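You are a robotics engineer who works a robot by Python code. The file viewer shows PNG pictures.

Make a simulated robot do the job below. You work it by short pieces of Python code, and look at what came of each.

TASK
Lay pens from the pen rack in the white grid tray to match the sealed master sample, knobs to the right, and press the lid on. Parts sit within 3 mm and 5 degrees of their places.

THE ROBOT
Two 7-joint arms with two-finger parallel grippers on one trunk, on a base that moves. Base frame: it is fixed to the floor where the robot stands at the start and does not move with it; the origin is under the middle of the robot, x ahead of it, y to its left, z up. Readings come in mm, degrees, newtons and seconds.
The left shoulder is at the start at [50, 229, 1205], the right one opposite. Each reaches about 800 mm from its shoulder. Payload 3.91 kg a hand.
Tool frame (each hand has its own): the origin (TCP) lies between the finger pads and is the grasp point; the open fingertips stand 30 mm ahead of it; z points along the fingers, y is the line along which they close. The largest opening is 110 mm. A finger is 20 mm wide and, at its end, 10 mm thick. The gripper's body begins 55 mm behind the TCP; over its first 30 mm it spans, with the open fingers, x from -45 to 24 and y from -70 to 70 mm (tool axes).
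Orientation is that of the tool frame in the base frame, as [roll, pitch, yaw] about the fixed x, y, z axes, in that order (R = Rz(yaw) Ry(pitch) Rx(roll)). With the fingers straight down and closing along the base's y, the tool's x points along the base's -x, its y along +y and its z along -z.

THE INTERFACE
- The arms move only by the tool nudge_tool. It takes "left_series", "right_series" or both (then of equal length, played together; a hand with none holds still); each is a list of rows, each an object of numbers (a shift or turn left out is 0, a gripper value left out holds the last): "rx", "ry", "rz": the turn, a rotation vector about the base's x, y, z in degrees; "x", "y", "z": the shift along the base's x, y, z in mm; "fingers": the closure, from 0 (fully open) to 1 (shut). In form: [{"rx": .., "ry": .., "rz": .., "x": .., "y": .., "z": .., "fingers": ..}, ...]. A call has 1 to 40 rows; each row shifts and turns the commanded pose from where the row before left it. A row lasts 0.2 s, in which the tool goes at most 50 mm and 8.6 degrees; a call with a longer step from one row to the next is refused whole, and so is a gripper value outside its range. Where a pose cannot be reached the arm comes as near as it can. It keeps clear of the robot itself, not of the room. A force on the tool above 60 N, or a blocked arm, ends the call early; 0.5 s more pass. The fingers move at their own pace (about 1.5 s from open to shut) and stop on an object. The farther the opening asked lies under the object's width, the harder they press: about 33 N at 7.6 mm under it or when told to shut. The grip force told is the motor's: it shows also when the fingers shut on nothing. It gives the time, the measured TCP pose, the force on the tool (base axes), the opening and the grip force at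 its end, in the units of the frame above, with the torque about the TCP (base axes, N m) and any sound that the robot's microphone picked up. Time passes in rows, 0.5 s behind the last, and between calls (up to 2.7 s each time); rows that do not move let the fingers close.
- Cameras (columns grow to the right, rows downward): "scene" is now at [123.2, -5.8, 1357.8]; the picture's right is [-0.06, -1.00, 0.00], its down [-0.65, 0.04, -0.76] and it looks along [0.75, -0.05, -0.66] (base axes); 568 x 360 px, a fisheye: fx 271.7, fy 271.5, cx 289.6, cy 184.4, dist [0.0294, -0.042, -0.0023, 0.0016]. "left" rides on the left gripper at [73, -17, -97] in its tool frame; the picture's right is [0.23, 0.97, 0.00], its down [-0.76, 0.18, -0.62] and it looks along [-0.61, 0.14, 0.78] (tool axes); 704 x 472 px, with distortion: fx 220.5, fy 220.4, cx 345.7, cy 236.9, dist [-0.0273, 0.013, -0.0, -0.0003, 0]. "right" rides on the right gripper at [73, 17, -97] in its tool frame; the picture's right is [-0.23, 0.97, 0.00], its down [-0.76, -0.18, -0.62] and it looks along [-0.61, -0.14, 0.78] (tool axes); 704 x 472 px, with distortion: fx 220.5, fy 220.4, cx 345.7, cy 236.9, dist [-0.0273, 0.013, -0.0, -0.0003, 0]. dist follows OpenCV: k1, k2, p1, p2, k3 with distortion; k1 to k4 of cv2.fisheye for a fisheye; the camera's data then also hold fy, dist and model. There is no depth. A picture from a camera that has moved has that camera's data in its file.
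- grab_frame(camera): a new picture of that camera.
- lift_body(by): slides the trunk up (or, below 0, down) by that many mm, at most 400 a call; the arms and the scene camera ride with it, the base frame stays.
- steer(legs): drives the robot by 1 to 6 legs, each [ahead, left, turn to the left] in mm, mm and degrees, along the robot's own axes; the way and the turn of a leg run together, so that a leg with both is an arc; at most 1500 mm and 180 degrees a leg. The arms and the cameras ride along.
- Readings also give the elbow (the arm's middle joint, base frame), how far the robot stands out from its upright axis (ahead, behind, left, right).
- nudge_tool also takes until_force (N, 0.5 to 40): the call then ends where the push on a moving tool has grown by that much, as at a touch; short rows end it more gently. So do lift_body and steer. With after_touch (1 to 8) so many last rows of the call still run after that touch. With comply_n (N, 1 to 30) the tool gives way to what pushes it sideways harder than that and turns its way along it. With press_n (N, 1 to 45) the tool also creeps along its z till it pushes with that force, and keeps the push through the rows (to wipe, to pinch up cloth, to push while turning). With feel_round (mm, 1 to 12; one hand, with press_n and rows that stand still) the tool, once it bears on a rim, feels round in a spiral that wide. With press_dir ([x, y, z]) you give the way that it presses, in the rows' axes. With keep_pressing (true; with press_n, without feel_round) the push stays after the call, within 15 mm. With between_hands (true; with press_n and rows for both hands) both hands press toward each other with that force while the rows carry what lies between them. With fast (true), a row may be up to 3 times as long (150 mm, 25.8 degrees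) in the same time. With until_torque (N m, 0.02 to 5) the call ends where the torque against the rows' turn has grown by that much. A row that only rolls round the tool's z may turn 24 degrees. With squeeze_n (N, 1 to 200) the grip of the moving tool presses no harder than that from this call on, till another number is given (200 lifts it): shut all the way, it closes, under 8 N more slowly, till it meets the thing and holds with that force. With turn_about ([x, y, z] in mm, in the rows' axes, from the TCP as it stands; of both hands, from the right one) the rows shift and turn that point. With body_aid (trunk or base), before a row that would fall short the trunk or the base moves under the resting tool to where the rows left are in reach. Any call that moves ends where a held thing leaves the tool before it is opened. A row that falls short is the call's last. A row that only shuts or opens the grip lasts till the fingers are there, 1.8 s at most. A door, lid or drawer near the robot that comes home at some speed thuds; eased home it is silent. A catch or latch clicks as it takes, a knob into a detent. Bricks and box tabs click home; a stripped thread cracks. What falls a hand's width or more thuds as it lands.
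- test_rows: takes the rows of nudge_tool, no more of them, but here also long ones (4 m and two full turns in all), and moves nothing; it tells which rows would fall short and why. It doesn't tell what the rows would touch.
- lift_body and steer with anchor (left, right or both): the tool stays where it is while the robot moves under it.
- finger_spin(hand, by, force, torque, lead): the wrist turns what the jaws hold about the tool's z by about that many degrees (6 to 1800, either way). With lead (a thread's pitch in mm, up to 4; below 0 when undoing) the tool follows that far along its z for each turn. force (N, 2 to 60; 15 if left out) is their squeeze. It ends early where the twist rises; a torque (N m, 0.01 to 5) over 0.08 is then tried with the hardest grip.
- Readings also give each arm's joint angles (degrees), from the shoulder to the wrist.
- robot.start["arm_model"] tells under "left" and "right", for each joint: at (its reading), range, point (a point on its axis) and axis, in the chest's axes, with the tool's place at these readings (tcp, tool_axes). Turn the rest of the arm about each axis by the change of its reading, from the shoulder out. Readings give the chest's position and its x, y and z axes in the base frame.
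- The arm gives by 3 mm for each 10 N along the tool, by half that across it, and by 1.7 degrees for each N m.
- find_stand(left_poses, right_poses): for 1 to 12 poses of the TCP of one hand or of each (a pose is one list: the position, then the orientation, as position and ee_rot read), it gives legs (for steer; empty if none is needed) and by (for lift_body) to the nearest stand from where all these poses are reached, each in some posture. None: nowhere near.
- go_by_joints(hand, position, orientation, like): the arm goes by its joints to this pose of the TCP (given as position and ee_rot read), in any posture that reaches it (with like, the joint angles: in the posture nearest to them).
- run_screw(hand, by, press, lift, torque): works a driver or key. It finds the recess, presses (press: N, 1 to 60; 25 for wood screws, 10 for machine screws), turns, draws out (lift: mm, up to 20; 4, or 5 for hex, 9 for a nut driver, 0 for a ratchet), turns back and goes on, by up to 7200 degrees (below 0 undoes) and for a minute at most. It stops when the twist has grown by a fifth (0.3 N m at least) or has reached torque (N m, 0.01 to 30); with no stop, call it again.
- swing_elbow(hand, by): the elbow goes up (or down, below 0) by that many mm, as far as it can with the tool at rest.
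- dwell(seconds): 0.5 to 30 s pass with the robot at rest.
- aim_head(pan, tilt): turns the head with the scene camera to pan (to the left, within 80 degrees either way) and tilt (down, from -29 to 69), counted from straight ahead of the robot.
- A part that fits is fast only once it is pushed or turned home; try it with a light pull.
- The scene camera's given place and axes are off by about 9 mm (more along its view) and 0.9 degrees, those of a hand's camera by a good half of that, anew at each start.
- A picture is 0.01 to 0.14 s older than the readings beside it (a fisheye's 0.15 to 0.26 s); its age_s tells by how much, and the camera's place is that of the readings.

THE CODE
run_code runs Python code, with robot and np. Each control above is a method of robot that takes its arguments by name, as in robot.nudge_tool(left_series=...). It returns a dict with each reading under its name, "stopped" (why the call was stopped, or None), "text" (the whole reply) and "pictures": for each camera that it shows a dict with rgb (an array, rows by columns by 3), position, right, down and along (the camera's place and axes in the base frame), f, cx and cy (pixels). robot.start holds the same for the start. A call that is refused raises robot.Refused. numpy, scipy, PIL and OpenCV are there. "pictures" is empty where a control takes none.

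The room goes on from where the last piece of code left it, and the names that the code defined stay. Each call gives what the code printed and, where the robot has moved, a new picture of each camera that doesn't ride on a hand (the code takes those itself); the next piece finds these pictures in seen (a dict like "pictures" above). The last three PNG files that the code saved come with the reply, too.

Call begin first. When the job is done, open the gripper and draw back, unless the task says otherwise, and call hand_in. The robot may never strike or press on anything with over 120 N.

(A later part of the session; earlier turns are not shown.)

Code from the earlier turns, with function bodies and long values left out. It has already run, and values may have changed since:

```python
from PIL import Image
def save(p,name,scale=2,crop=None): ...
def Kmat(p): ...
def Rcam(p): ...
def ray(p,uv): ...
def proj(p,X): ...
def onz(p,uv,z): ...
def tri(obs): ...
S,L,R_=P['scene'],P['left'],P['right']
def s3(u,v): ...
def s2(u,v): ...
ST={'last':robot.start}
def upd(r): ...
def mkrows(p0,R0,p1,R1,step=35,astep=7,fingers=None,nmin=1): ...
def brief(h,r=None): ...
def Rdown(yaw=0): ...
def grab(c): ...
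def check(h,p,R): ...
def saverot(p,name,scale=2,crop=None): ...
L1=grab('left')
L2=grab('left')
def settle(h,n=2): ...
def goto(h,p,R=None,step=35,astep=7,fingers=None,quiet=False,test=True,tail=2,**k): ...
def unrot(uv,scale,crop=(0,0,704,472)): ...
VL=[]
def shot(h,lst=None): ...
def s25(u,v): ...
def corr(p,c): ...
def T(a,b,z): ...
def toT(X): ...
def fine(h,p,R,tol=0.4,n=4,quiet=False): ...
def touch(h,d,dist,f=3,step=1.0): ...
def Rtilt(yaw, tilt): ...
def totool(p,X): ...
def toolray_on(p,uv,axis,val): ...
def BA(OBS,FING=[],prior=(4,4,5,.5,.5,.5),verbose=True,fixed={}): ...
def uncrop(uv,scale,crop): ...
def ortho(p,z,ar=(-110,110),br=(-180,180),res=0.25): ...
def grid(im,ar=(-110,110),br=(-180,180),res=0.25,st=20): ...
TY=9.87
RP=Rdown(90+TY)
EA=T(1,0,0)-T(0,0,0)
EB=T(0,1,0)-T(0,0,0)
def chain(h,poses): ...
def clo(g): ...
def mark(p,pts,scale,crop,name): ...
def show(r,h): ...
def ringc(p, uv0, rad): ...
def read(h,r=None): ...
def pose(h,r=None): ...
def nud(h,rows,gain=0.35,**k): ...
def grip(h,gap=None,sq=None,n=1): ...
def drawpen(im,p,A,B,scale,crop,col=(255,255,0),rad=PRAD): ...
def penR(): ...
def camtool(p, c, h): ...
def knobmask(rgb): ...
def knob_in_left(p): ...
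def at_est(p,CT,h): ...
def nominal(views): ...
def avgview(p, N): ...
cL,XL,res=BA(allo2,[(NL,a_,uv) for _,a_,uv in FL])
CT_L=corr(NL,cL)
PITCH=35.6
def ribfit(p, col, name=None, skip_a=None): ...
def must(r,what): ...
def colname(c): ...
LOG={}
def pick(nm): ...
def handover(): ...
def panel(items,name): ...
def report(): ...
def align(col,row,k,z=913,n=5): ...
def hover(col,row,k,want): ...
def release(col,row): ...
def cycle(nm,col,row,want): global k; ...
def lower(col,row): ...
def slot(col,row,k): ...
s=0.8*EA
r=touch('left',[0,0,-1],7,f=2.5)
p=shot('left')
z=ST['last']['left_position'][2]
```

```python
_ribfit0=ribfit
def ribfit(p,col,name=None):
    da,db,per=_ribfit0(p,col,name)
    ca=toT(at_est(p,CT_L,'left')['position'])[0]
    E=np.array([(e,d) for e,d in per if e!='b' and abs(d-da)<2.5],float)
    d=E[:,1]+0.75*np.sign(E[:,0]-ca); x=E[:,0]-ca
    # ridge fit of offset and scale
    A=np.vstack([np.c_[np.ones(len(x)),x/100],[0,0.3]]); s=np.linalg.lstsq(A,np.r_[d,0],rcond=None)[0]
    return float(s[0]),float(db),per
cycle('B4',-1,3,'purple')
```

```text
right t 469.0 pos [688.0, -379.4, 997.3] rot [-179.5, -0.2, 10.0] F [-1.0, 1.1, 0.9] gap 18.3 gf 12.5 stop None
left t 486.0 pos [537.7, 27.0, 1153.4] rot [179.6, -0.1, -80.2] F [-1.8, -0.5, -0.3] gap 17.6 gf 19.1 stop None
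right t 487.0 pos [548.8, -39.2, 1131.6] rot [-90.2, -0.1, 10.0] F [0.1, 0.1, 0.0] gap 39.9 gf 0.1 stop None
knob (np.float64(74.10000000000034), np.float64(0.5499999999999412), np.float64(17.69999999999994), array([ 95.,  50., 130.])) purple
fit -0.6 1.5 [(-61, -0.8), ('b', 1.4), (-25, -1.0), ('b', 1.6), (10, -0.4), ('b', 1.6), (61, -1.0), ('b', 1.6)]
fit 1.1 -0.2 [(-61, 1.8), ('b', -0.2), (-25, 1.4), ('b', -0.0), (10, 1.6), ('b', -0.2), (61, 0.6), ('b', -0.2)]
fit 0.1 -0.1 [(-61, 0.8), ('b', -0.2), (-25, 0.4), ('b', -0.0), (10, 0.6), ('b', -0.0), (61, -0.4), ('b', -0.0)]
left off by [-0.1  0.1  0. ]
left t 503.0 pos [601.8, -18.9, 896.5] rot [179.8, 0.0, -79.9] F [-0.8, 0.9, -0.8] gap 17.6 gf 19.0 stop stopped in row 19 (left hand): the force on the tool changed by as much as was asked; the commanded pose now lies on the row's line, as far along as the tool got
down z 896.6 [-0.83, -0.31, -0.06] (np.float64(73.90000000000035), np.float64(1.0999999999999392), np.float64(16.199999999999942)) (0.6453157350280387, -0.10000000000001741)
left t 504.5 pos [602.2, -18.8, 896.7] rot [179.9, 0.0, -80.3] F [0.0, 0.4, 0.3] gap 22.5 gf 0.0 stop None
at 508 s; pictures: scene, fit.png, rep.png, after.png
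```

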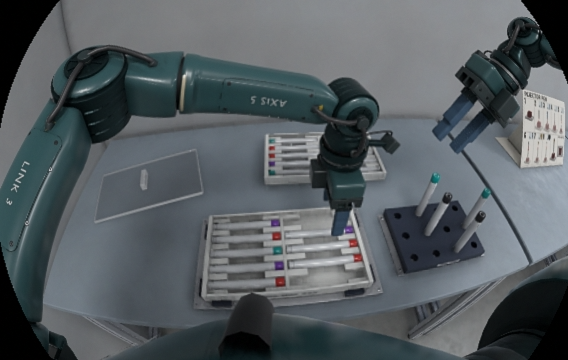

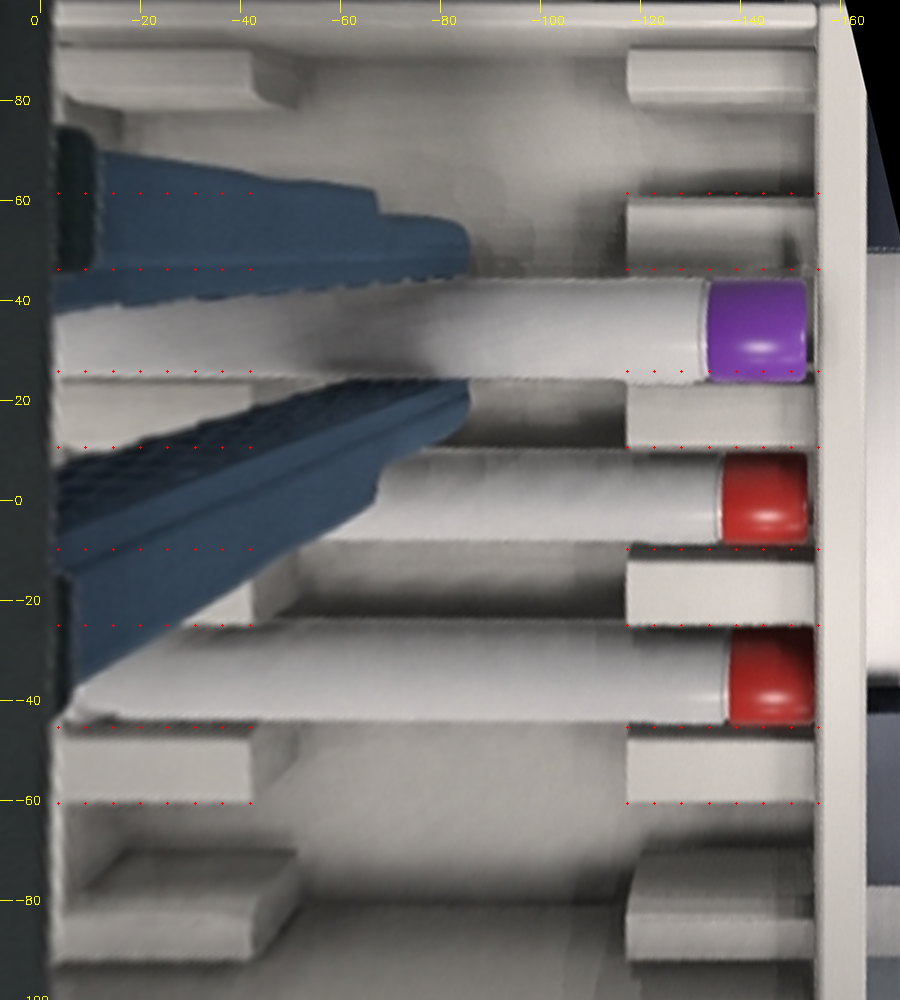

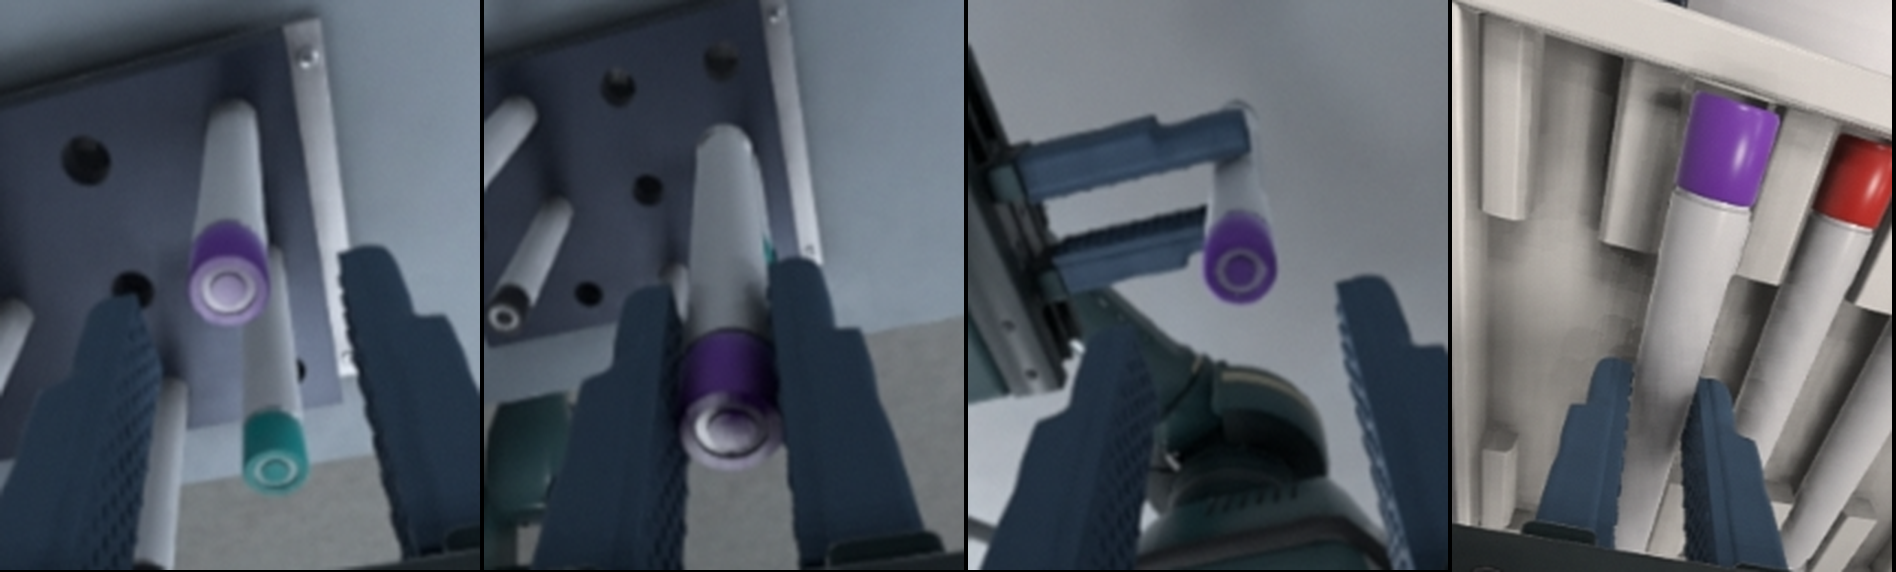

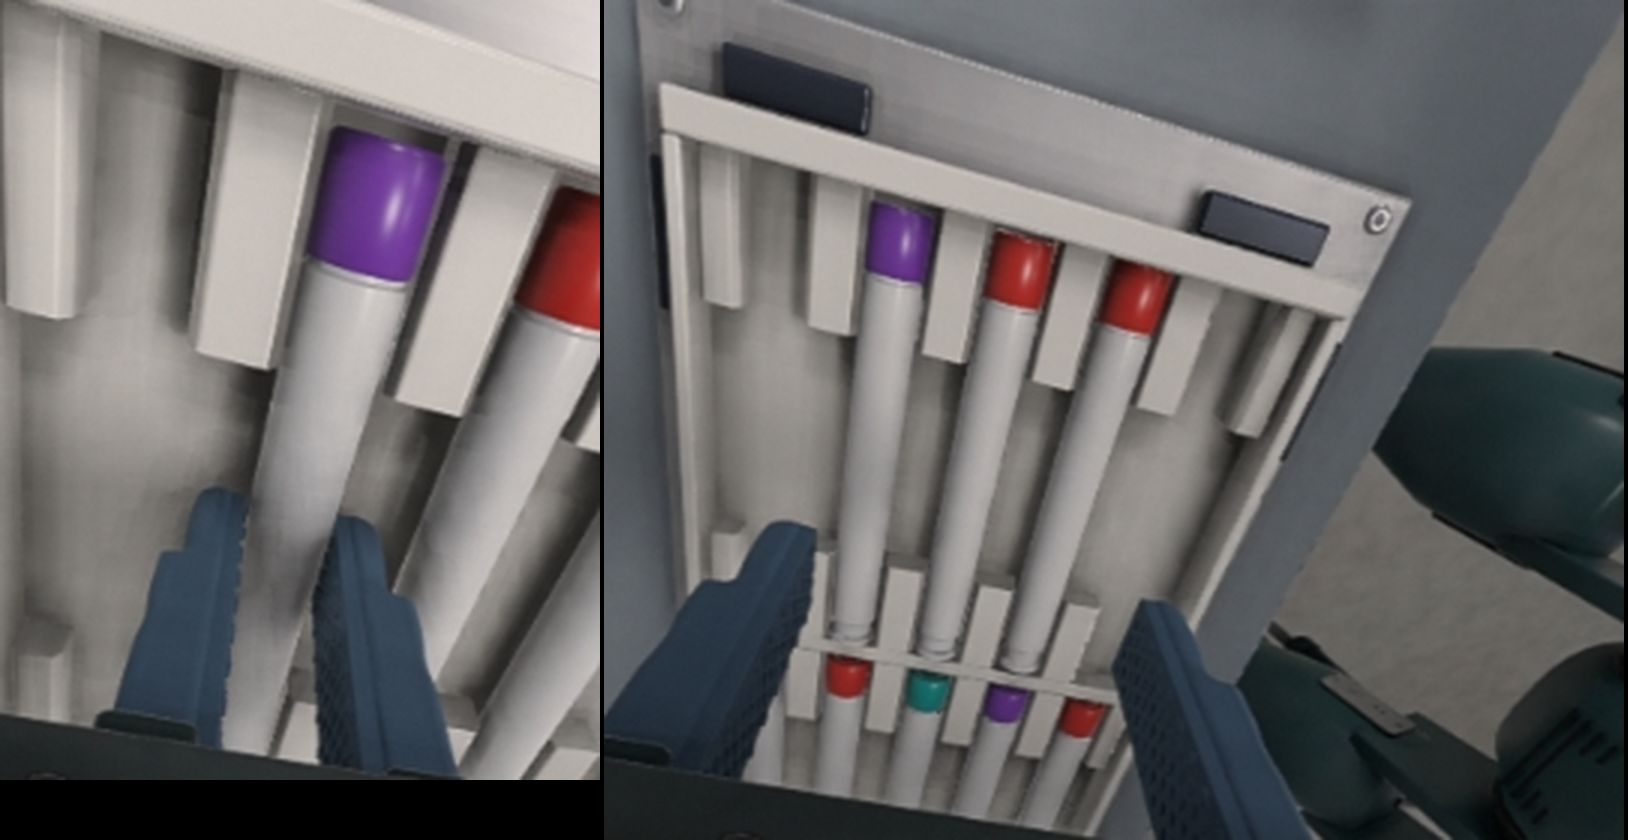

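```python
cycle('B2',-1,4,'teal')
```

```text
right t 519.5 pos [668.1, -263.0, 996.8] rot [-180.0, -0.2, 9.7] F [0.0, -0.3, 0.2] gap 17.9 gf 13.1 stop None
left t 536.3 pos [537.3, 25.4, 1155.5] rot [179.7, -0.2, -80.2] F [-2.9, -0.2, 0.2] gap 17.8 gf 18.7 stop None
right t 537.3 pos [550.3, -39.1, 1128.7] rot [-90.2, 0.1, 10.3] F [1.1, -0.3, 0.1] gap 40.2 gf 0.0 stop None
knob (np.float64(73.20000000000033), np.float64(0.599999999999941), np.float64(16.79999999999994), array([ 28., 133., 129.])) teal
fit 0.7 0.3 [(-61, 2.0), ('b', -0.0), (-25, 1.8), ('b', 0.4), (10, 1.6), ('b', 0.4), (46, 1.6), ('b', 0.4)]
fit 0.7 -0.4 [(-61, 1.8), ('b', -0.6), (-25, 1.6), ('b', -0.4), (10, 1.4), ('b', -0.2), (46, 1.6), ('b', -0.2)]
fit 0.0 0.2 [(-61, 0.4), ('b', -0.0), (-25, 0.6), ('b', 0.2), (10, 0.4), ('b', 0.2), (46, 0.8), ('b', 0.4)]
left off by [-0.  -0.2  0. ]
left t 553.4 pos [638.0, -14.7, 897.3] rot [179.9, 0.1, -80.0] F [-1.1, 0.7, -1.0] gap 17.8 gf 19.3 stop stopped in row 19 (left hand): the force on the tool changed by as much as was asked; the commanded pose now lies on the row's line, as far along as the tool got
down z 897.3 [0.12, 0.61, 0.67] (np.float64(73.00000000000033), np.float64(1.149999999999939), np.float64(15.299999999999946)) (1.7400395085426363, -0.8000000000000149)
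left t 555.0 pos [636.9, -12.3, 897.9] rot [179.9, 0.1, -80.0] F [0.1, 0.0, 0.0] gap 20.8 gf 0.1 stop None
at 559 s; pictures: scene, fit.png, rep.png, after.png
```

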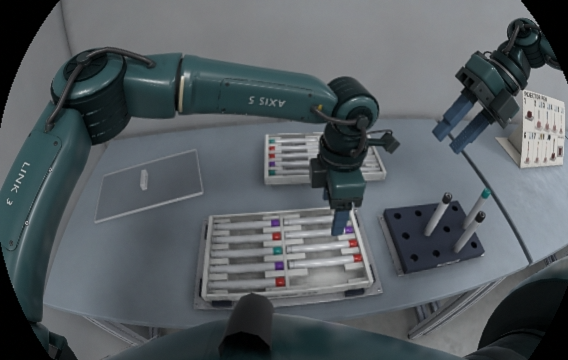

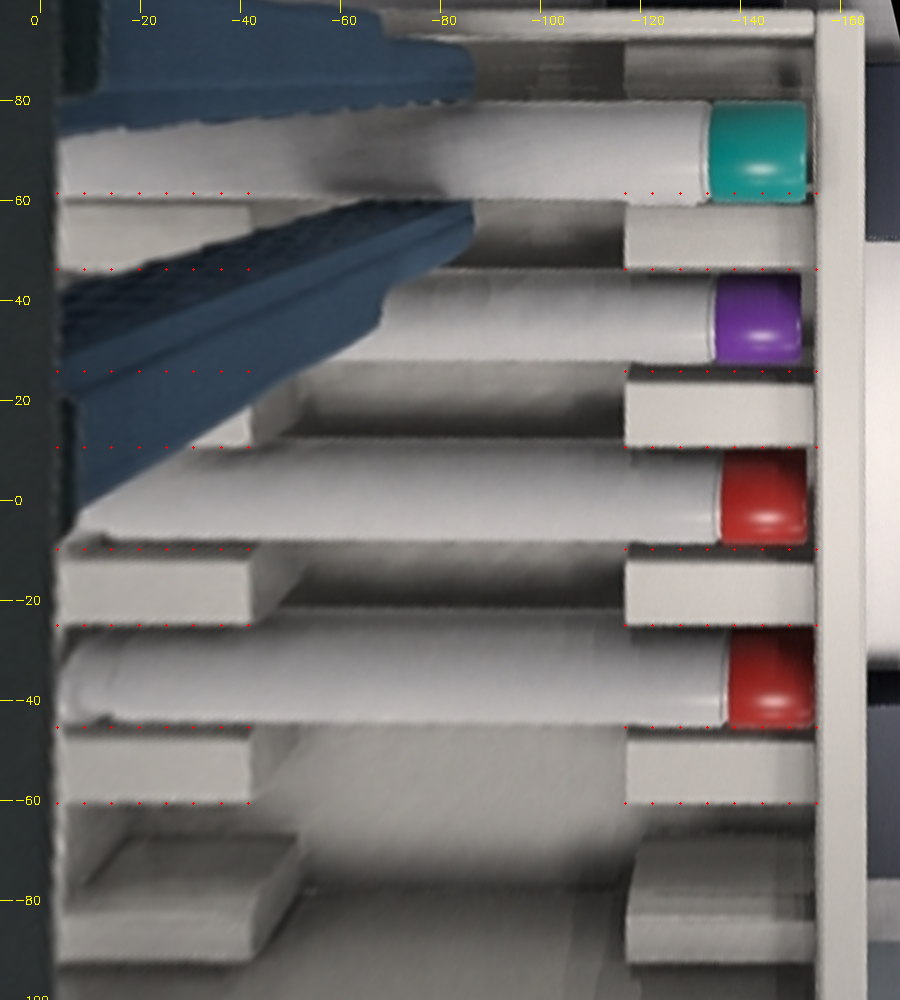

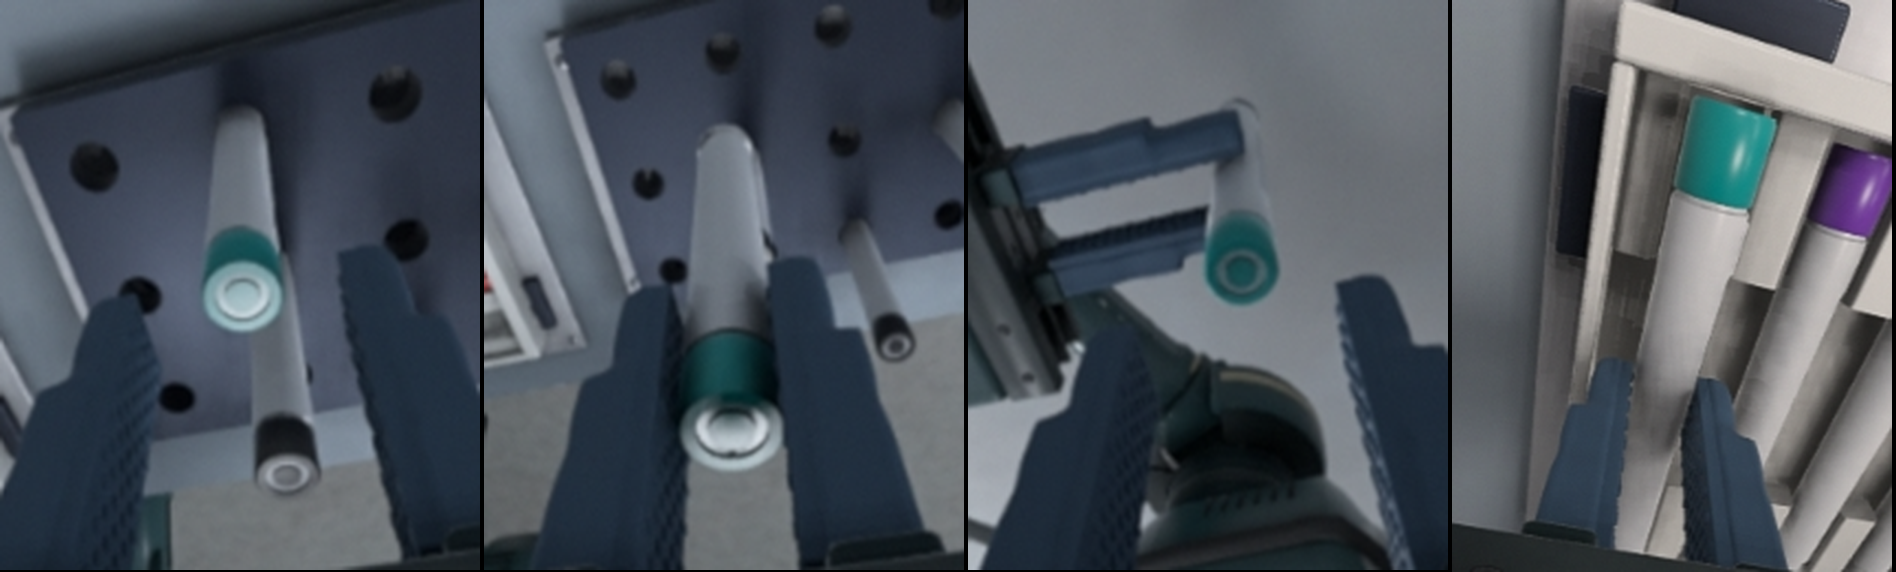

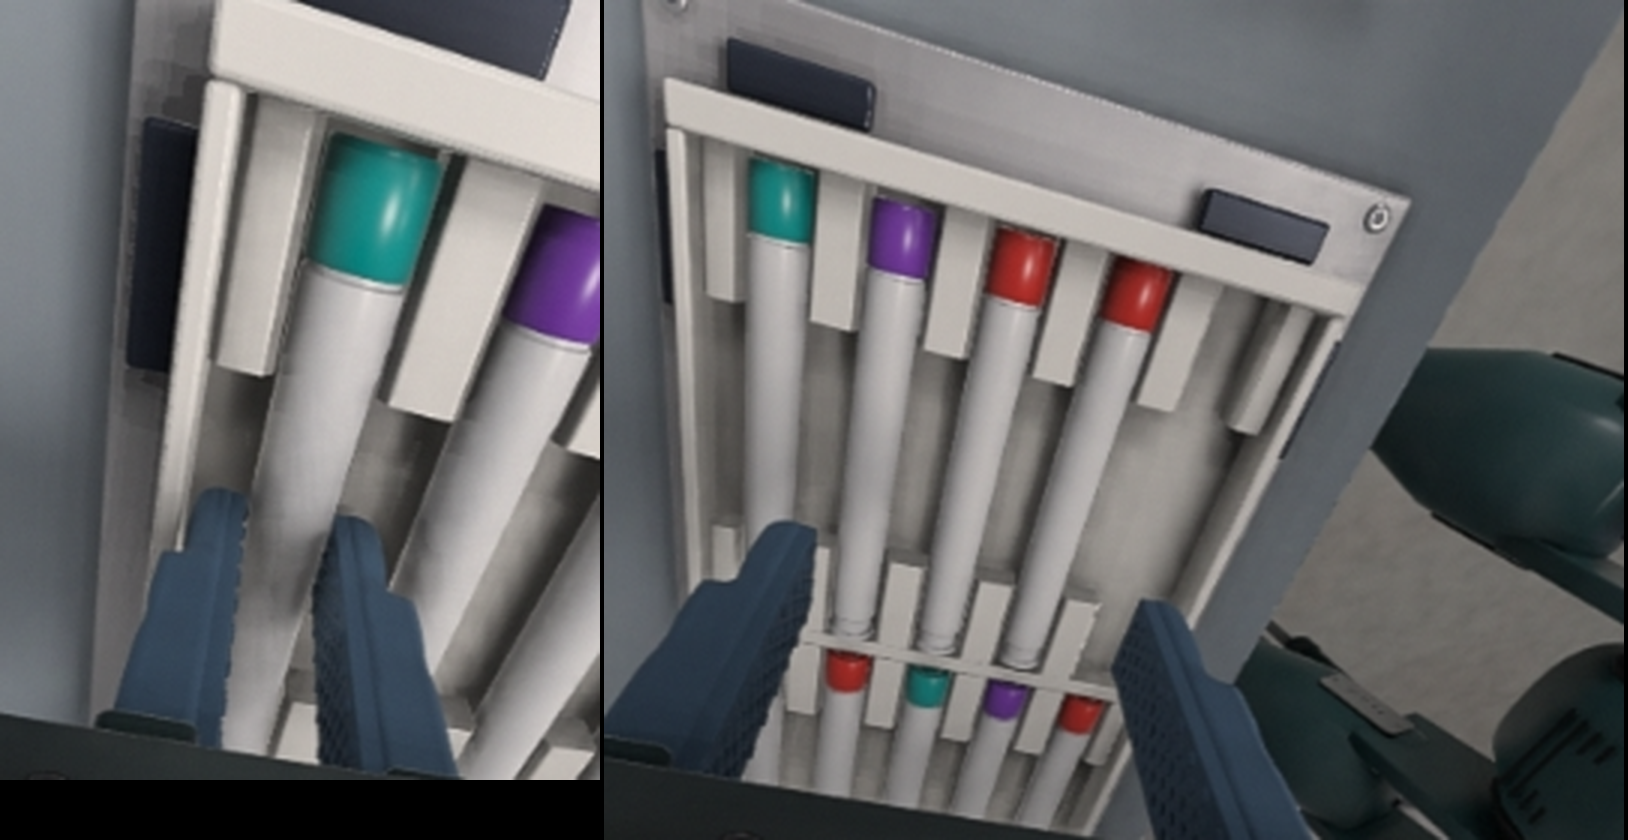

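```python
cycle('M4',-1,0,'teal')
```

```text
right t 570.8 pos [631.3, -389.5, 998.5] rot [-179.6, 0.1, 9.9] F [-0.5, 2.7, -0.4] gap 18.4 gf 12.5 stop None
left t 587.8 pos [536.1, 28.1, 1154.0] rot [179.7, -0.2, -80.5] F [-2.3, 0.0, 0.4] gap 17.7 gf 19.2 stop None
right t 588.8 pos [548.6, -40.7, 1130.3] rot [-89.7, 0.2, 9.8] F [-0.9, 0.8, -0.4] gap 40.3 gf 0.1 stop None
knob (np.float64(73.40000000000033), np.float64(0.7999999999999412), np.float64(16.999999999999943), array([ 26., 126., 122.])) teal
fit -2.0 -0.1 [(-46, -2.8), ('b', -0.0), (-10, -2.8), ('b', -0.2), (25, -3.0), ('b', -0.0), (61, -3.0), ('b', -0.0)]
fit 0.5 -0.0 [(-46, -0.2), ('b', -0.0), (-10, -0.6), ('b', -0.0), (25, -0.8), ('b', -0.0), (61, -1.0), ('b', -0.0)]
left off by [-0.5  0.  -0. ]
left t 603.9 pos [495.5, -38.3, 897.4] rot [-180.0, 0.1, -79.9] F [-1.1, 0.3, 0.2] gap 17.7 gf 19.1 stop stopped in row 19 (left hand): the force on the tool changed by as much as was asked; the commanded pose now lies on the row's line, as far along as the tool got
down z 897.4 [-0.09, 0.08, 0.44] (np.float64(73.10000000000034), np.float64(0.9999999999999396), np.float64(15.599999999999945)) (-1.0499999999999998, 0.5999999999999801)
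left t 605.6 pos [495.1, -37.9, 898.4] rot [-180.0, 0.1, -79.9] F [-0.5, 0.2, -1.2] gap 20.6 gf 0.1 stop None
at 610 s; pictures: scene, fit.png, rep.png, after.png
```

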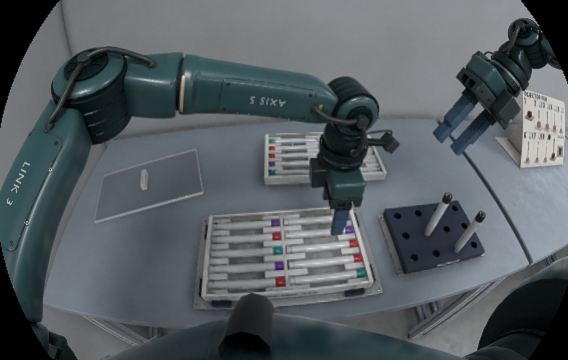

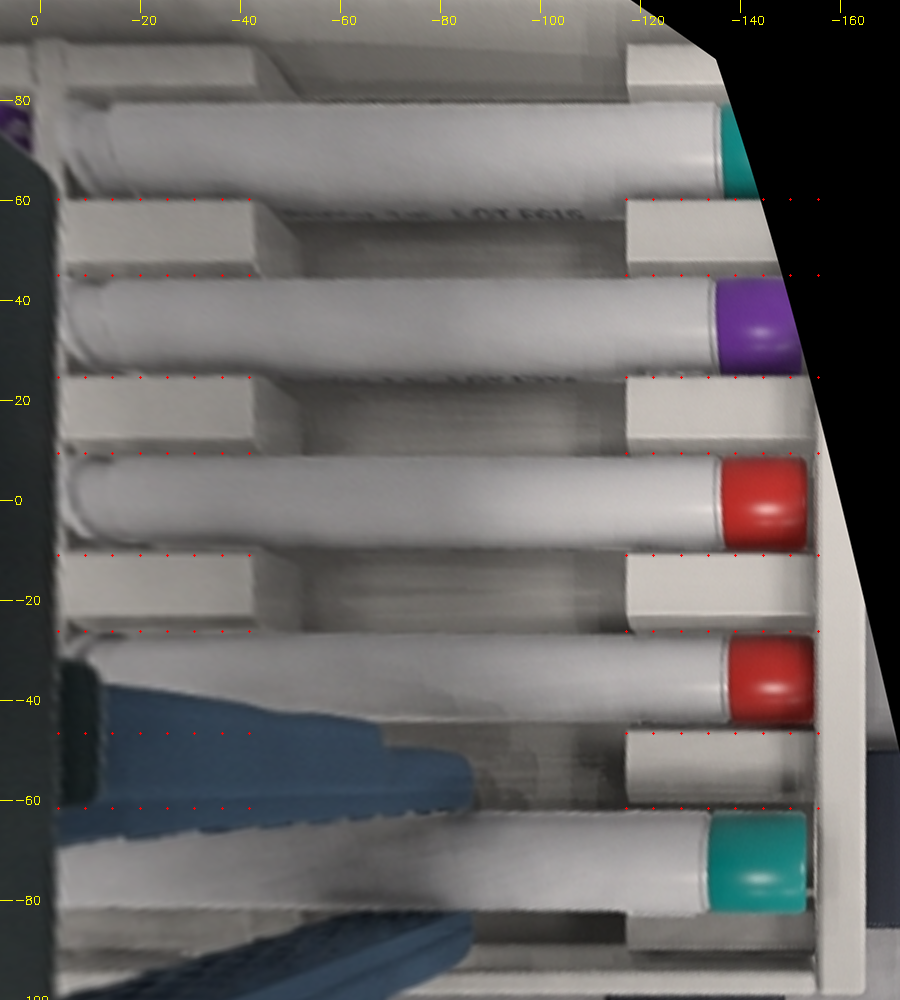

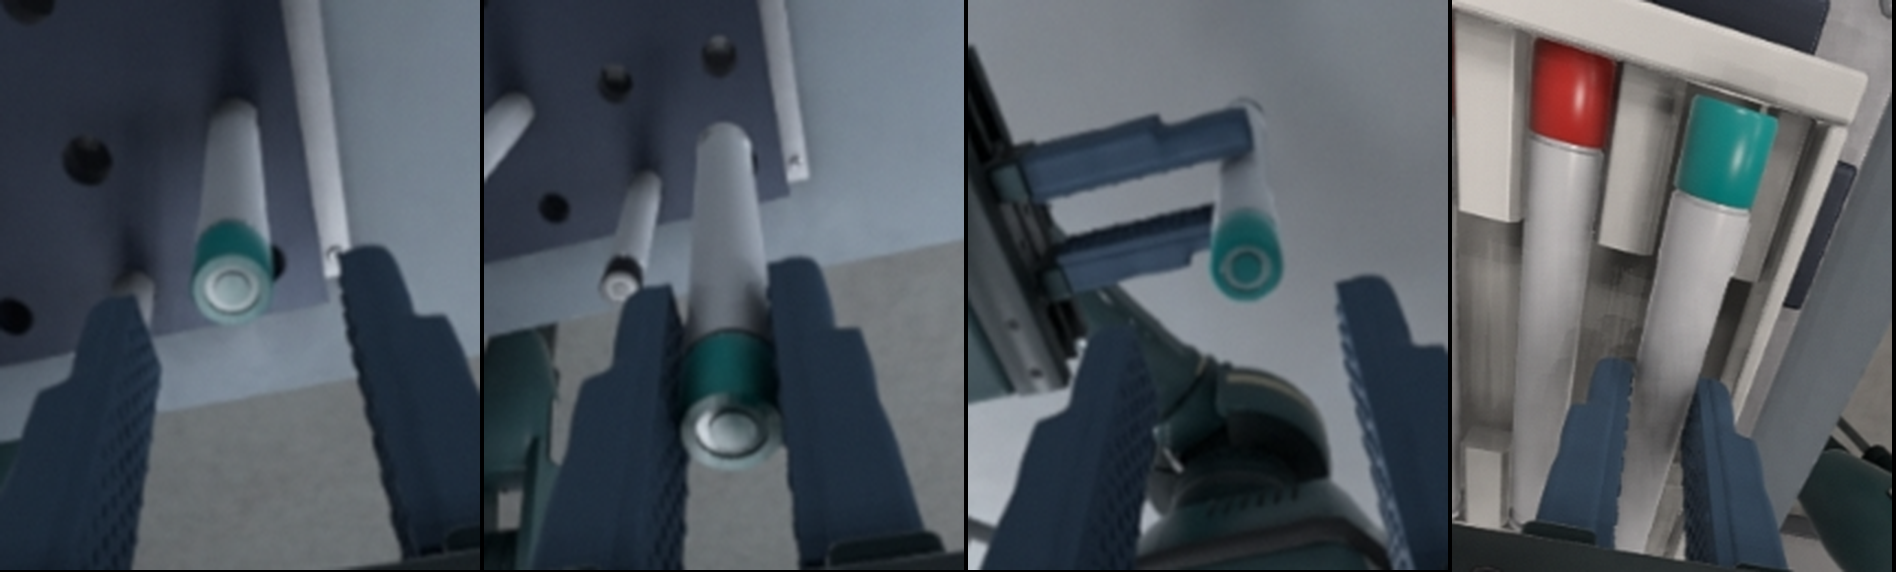

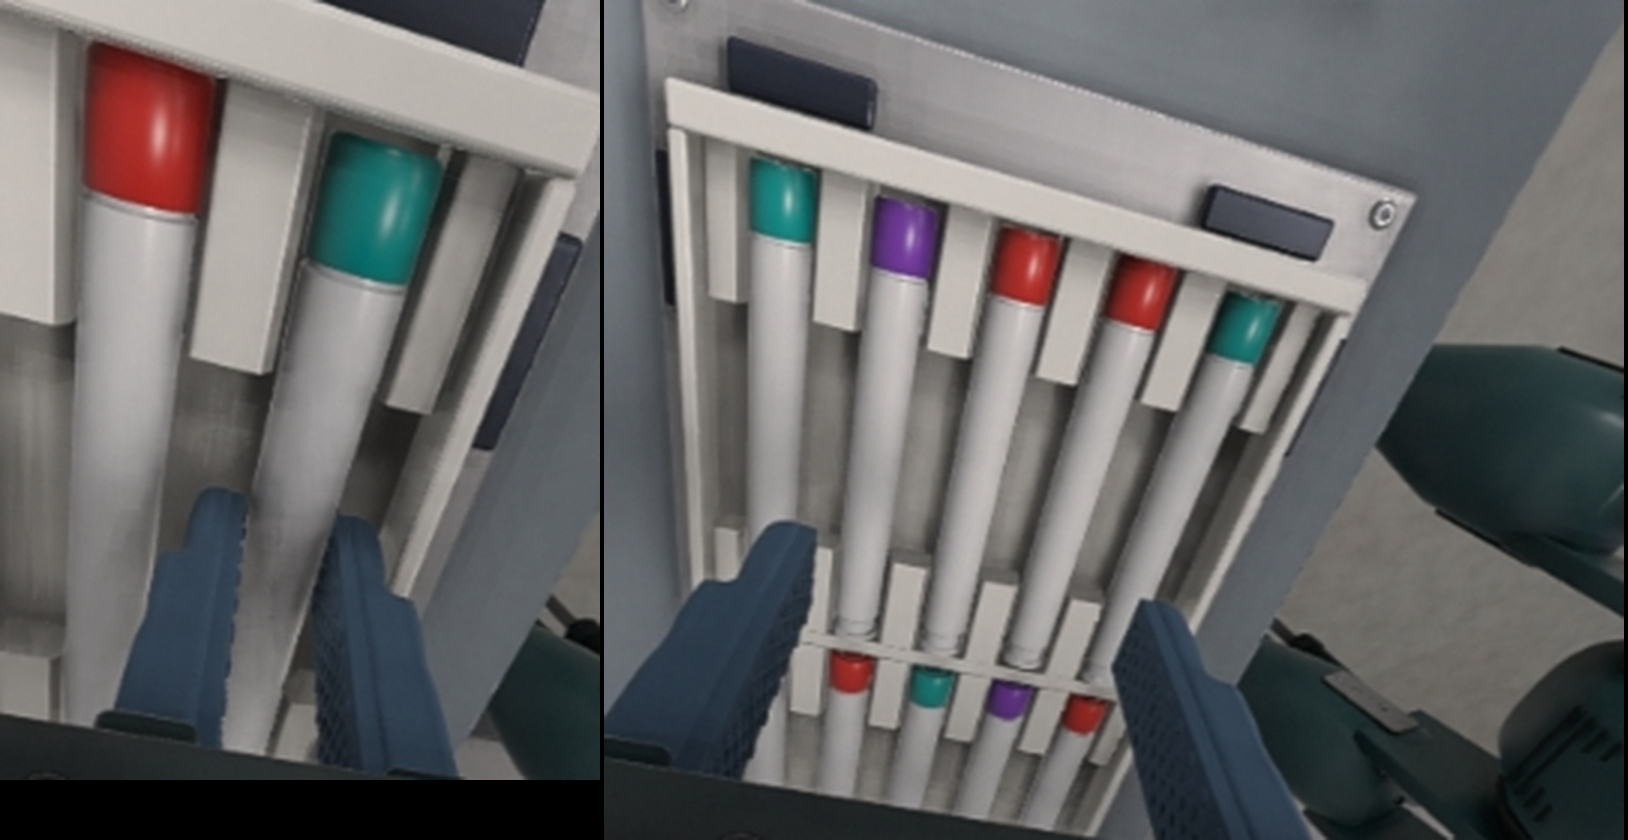

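```python
goto('left',T(0,20,1080),RP,fingers=0); pa=shot('left')
goto('left',T(-20,0,1060),Rtilt(TY,-15)); pb=shot('left')
goto('left',T(-110,0,975),Rtilt(TY,15)); pc=shot('left')
Image.fromarray(grid(ortho(at_est(pb,CT_L,'left'),874))).save('a.png')
saverot(pc,'b.png',3.5,crop=(120,60,570,300))
Image.fromarray(grid(ortho(at_est(pa,CT_L,'left'),874))).save('c.png')
```

```text
left t 611.0 pos [549.7, 71.0, 1078.3] rot [-180.0, -0.1, -80.1] F [-0.2, 0.1, 0.0] gap 110.1 gf 0.0 stop None
left t 614.5 pos [534.8, 49.2, 1060.1] rot [-179.8, -15.3, -170.3] F [0.4, -0.1, -0.5] gap 110.1 gf 0.0 stop None
left t 616.6 pos [444.4, 35.4, 975.1] rot [179.9, 15.0, -170.1] F [0.4, -0.1, 0.1] gap 110.1 gf 0.0 stop None
at 617 s; pictures: scene, a.png, b.png, c.png
```

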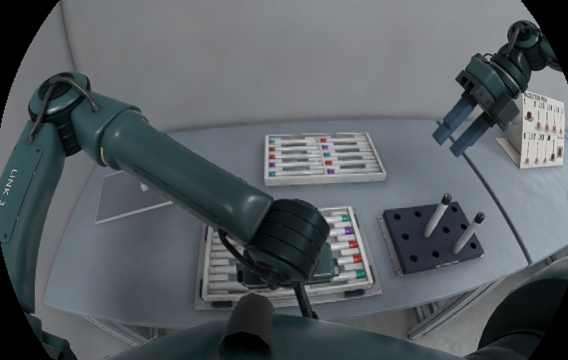

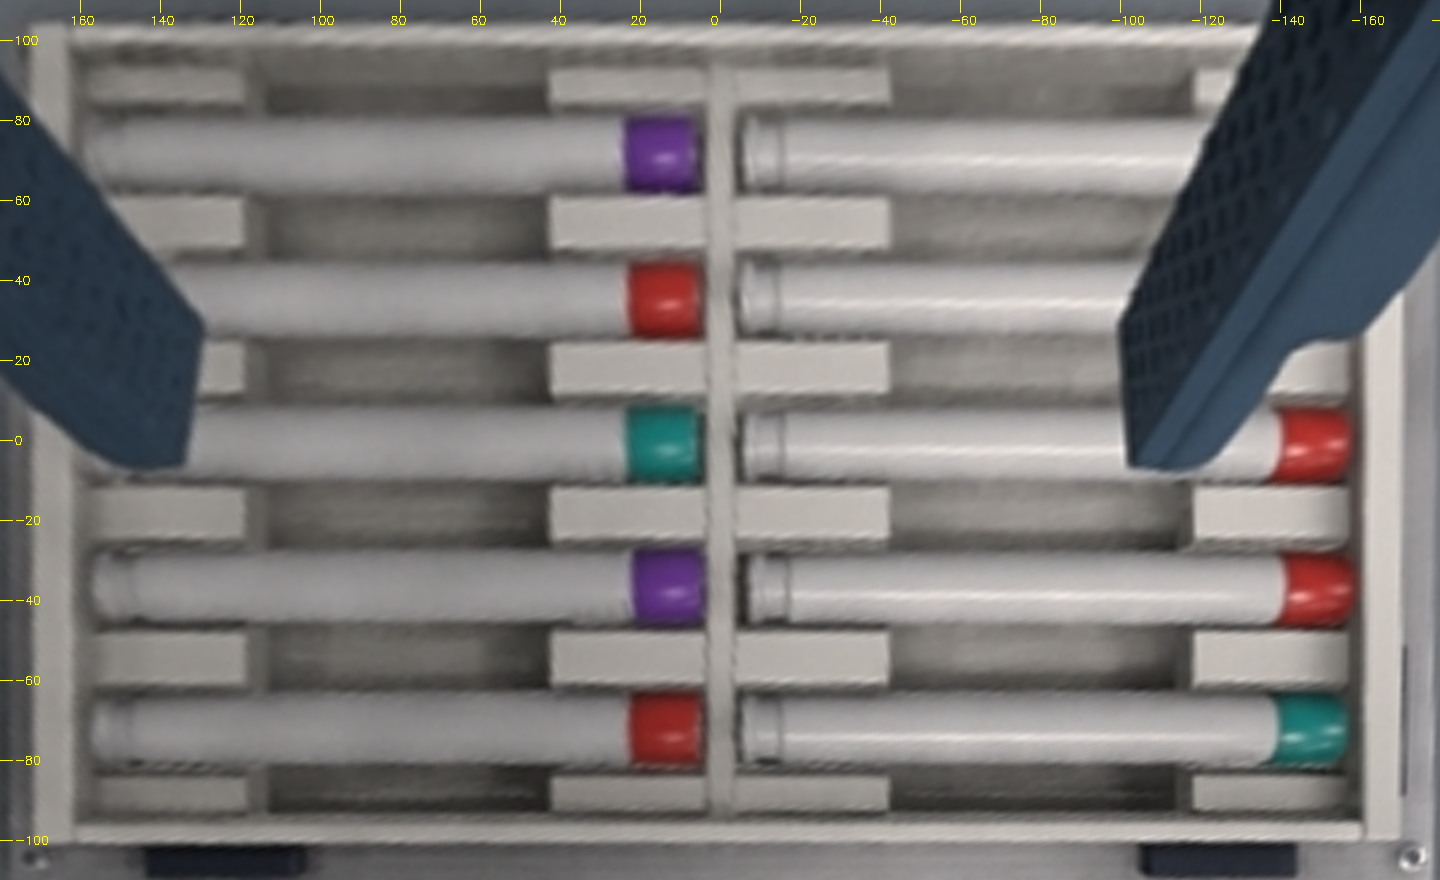

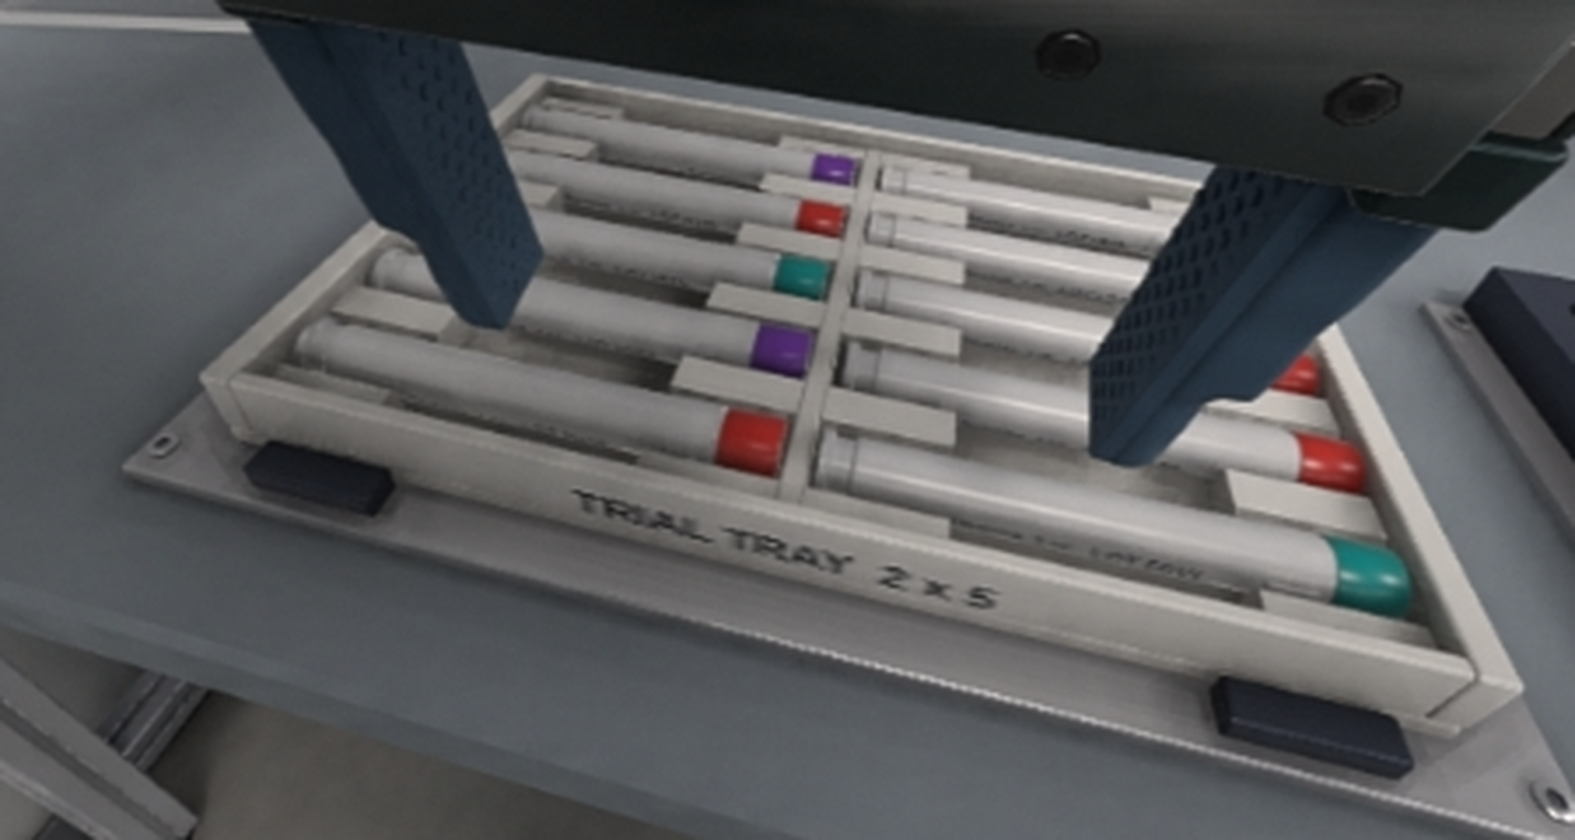

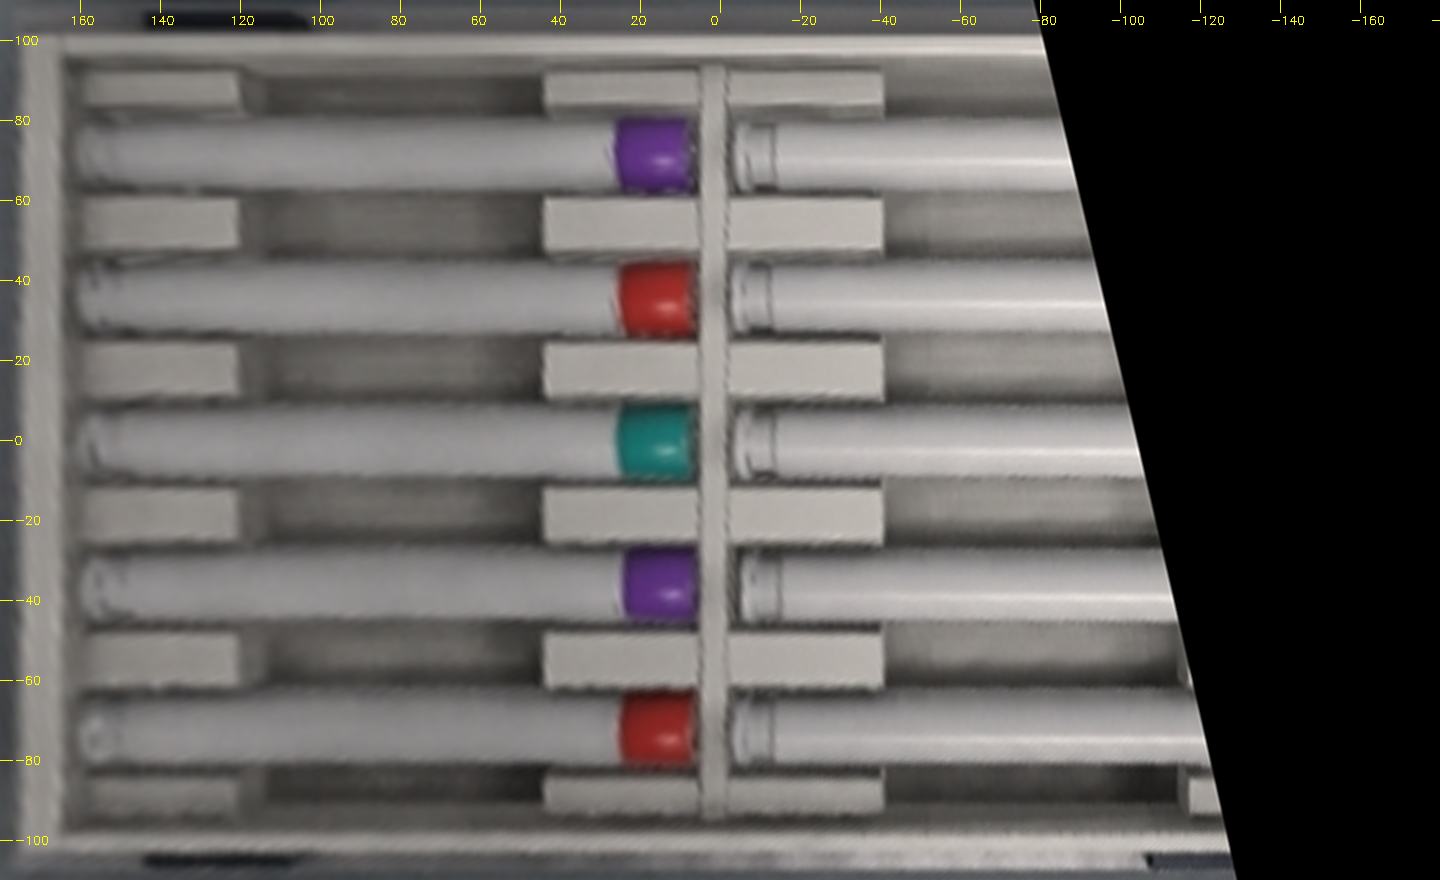

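```python
goto('left',T(-20,60,1080),Rdown(TY))
cl=lambda p: corr(p,cL)
print('lid NL',tri([(cl(L2),unrot((148,643),2.5)),(cl(VL[0]),s25(1553,617)),(cl(L),s2(1143,464))]))
print('lid FL',tri([(cl(L2),unrot((288,467),2.5)),(cl(VL[0]),s25(1395,775)),(cl(L),s2(1083,577)),(cl(L1),unrot((52,590),2.5))]))
print('lid NR',tri([(cl(L1),unrot((470,752),2.5)),(cl(VL[2]),s25(497,475))]))
print('lid FR',tri([(cl(L1),unrot((558,568),2.5)),(cl(VL[2]),s25(196,483))]))
print('handle',tri([(cl(L1),unrot((222,640),2.5)),(cl(L2),unrot((438,503),2.5))]))
# wall/floor line on the left and the table's left edge
print('skirting',[toT(onz(cl(VL[2]),s25(*uv),0)) for uv in [(1010,555),(1200,595)]],[toT(onz(cl(VL[11]),s25(*uv),0)) for uv in [(1220,325),(1360,5)]])
print('table left',toT(onz(cl(L2),unrot((0,625),2.5),853)),toT(onz(cl(L2),unrot((365,362),2.5),853)))
print(toT(ST['last']['left_elbow']))
```

```text
left t 618.5 pos [524.7, 109.0, 1078.4] rot [-179.9, -0.1, -170.3] F [-1.2, -0.4, -0.2] gap 110.1 gf 0.1 stop None
lid NL (array([579. , 587.8, 856.6]), [0.7, 0.1, 0.6])
lid FL (array([767.8, 688.5, 850.2]), [1.6, 2.2, 1.4, 2.2])
lid NR (array([726.7, 297.2, 836.8]), [1.5, 1.5])
lid FR (array([909. , 376.5, 848. ]), [1.3, 1.3])
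handle (array([739.9, 479.8, 871.3]), [1.3, 1.3])
skirting [array([-549.2,  696.8,    0. ]), array([-1114.9,   697.7,     0. ])] [array([-305.1,  696.7,    0. ]), array([-761.3,  691.6,    0. ])]
table left [128.4 637.6 853. ] [508.2 643.9 853. ]
[ -69.9  356.2 1293.2]
at 619 s; pictures: scene
```

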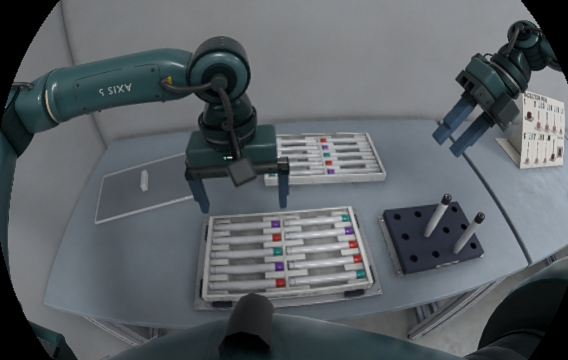

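```python
VD=[]
goto('left',[600,300,1060],Rtilt(27,5)); 
goto('left',[660,440,1030],Rtilt(27,15)); shot('left',VD); print(toT(ST['last']['left_elbow']))
goto('left',[725,474,960],Rtilt(27,27)); shot('left',VD); print(toT(ST['last']['left_elbow']))
goto('left',[690,350,990],Rtilt(80,5)); shot('left',VD); print(toT(ST['last']['left_elbow']))
for i in (0,1,2): save(VD[i],f'v{i}.png',2.5,crop=(0,0,704,330))
```

```text
left t 620.5 pos [600.5, 300.8, 1059.7] rot [-179.9, 4.8, -152.9] F [-0.3, 0.0, 0.4] gap 110.1 gf 0.0 stop None
left t 622.1 pos [659.0, 440.9, 1031.1] rot [180.0, 15.0, -153.0] F [0.2, -0.4, 1.3] gap 110.1 gf 0.0 stop None
[-144.5  478.8 1241.9]
left t 623.7 pos [725.5, 472.3, 956.5] rot [179.9, 26.9, -152.9] F [-0.3, 0.1, 0.9] gap 110.1 gf 0.0 stop None
[-117.7  452.6 1202.7]
left t 626.5 pos [692.1, 350.0, 992.4] rot [179.9, 5.0, -100.0] F [-0.2, -0.5, -0.1] gap 110.1 gf 0.0 stop None
[ -76.2  400.  1221. ]
at 627 s; pictures: scene, v0.png, v1.png, v2.png
```

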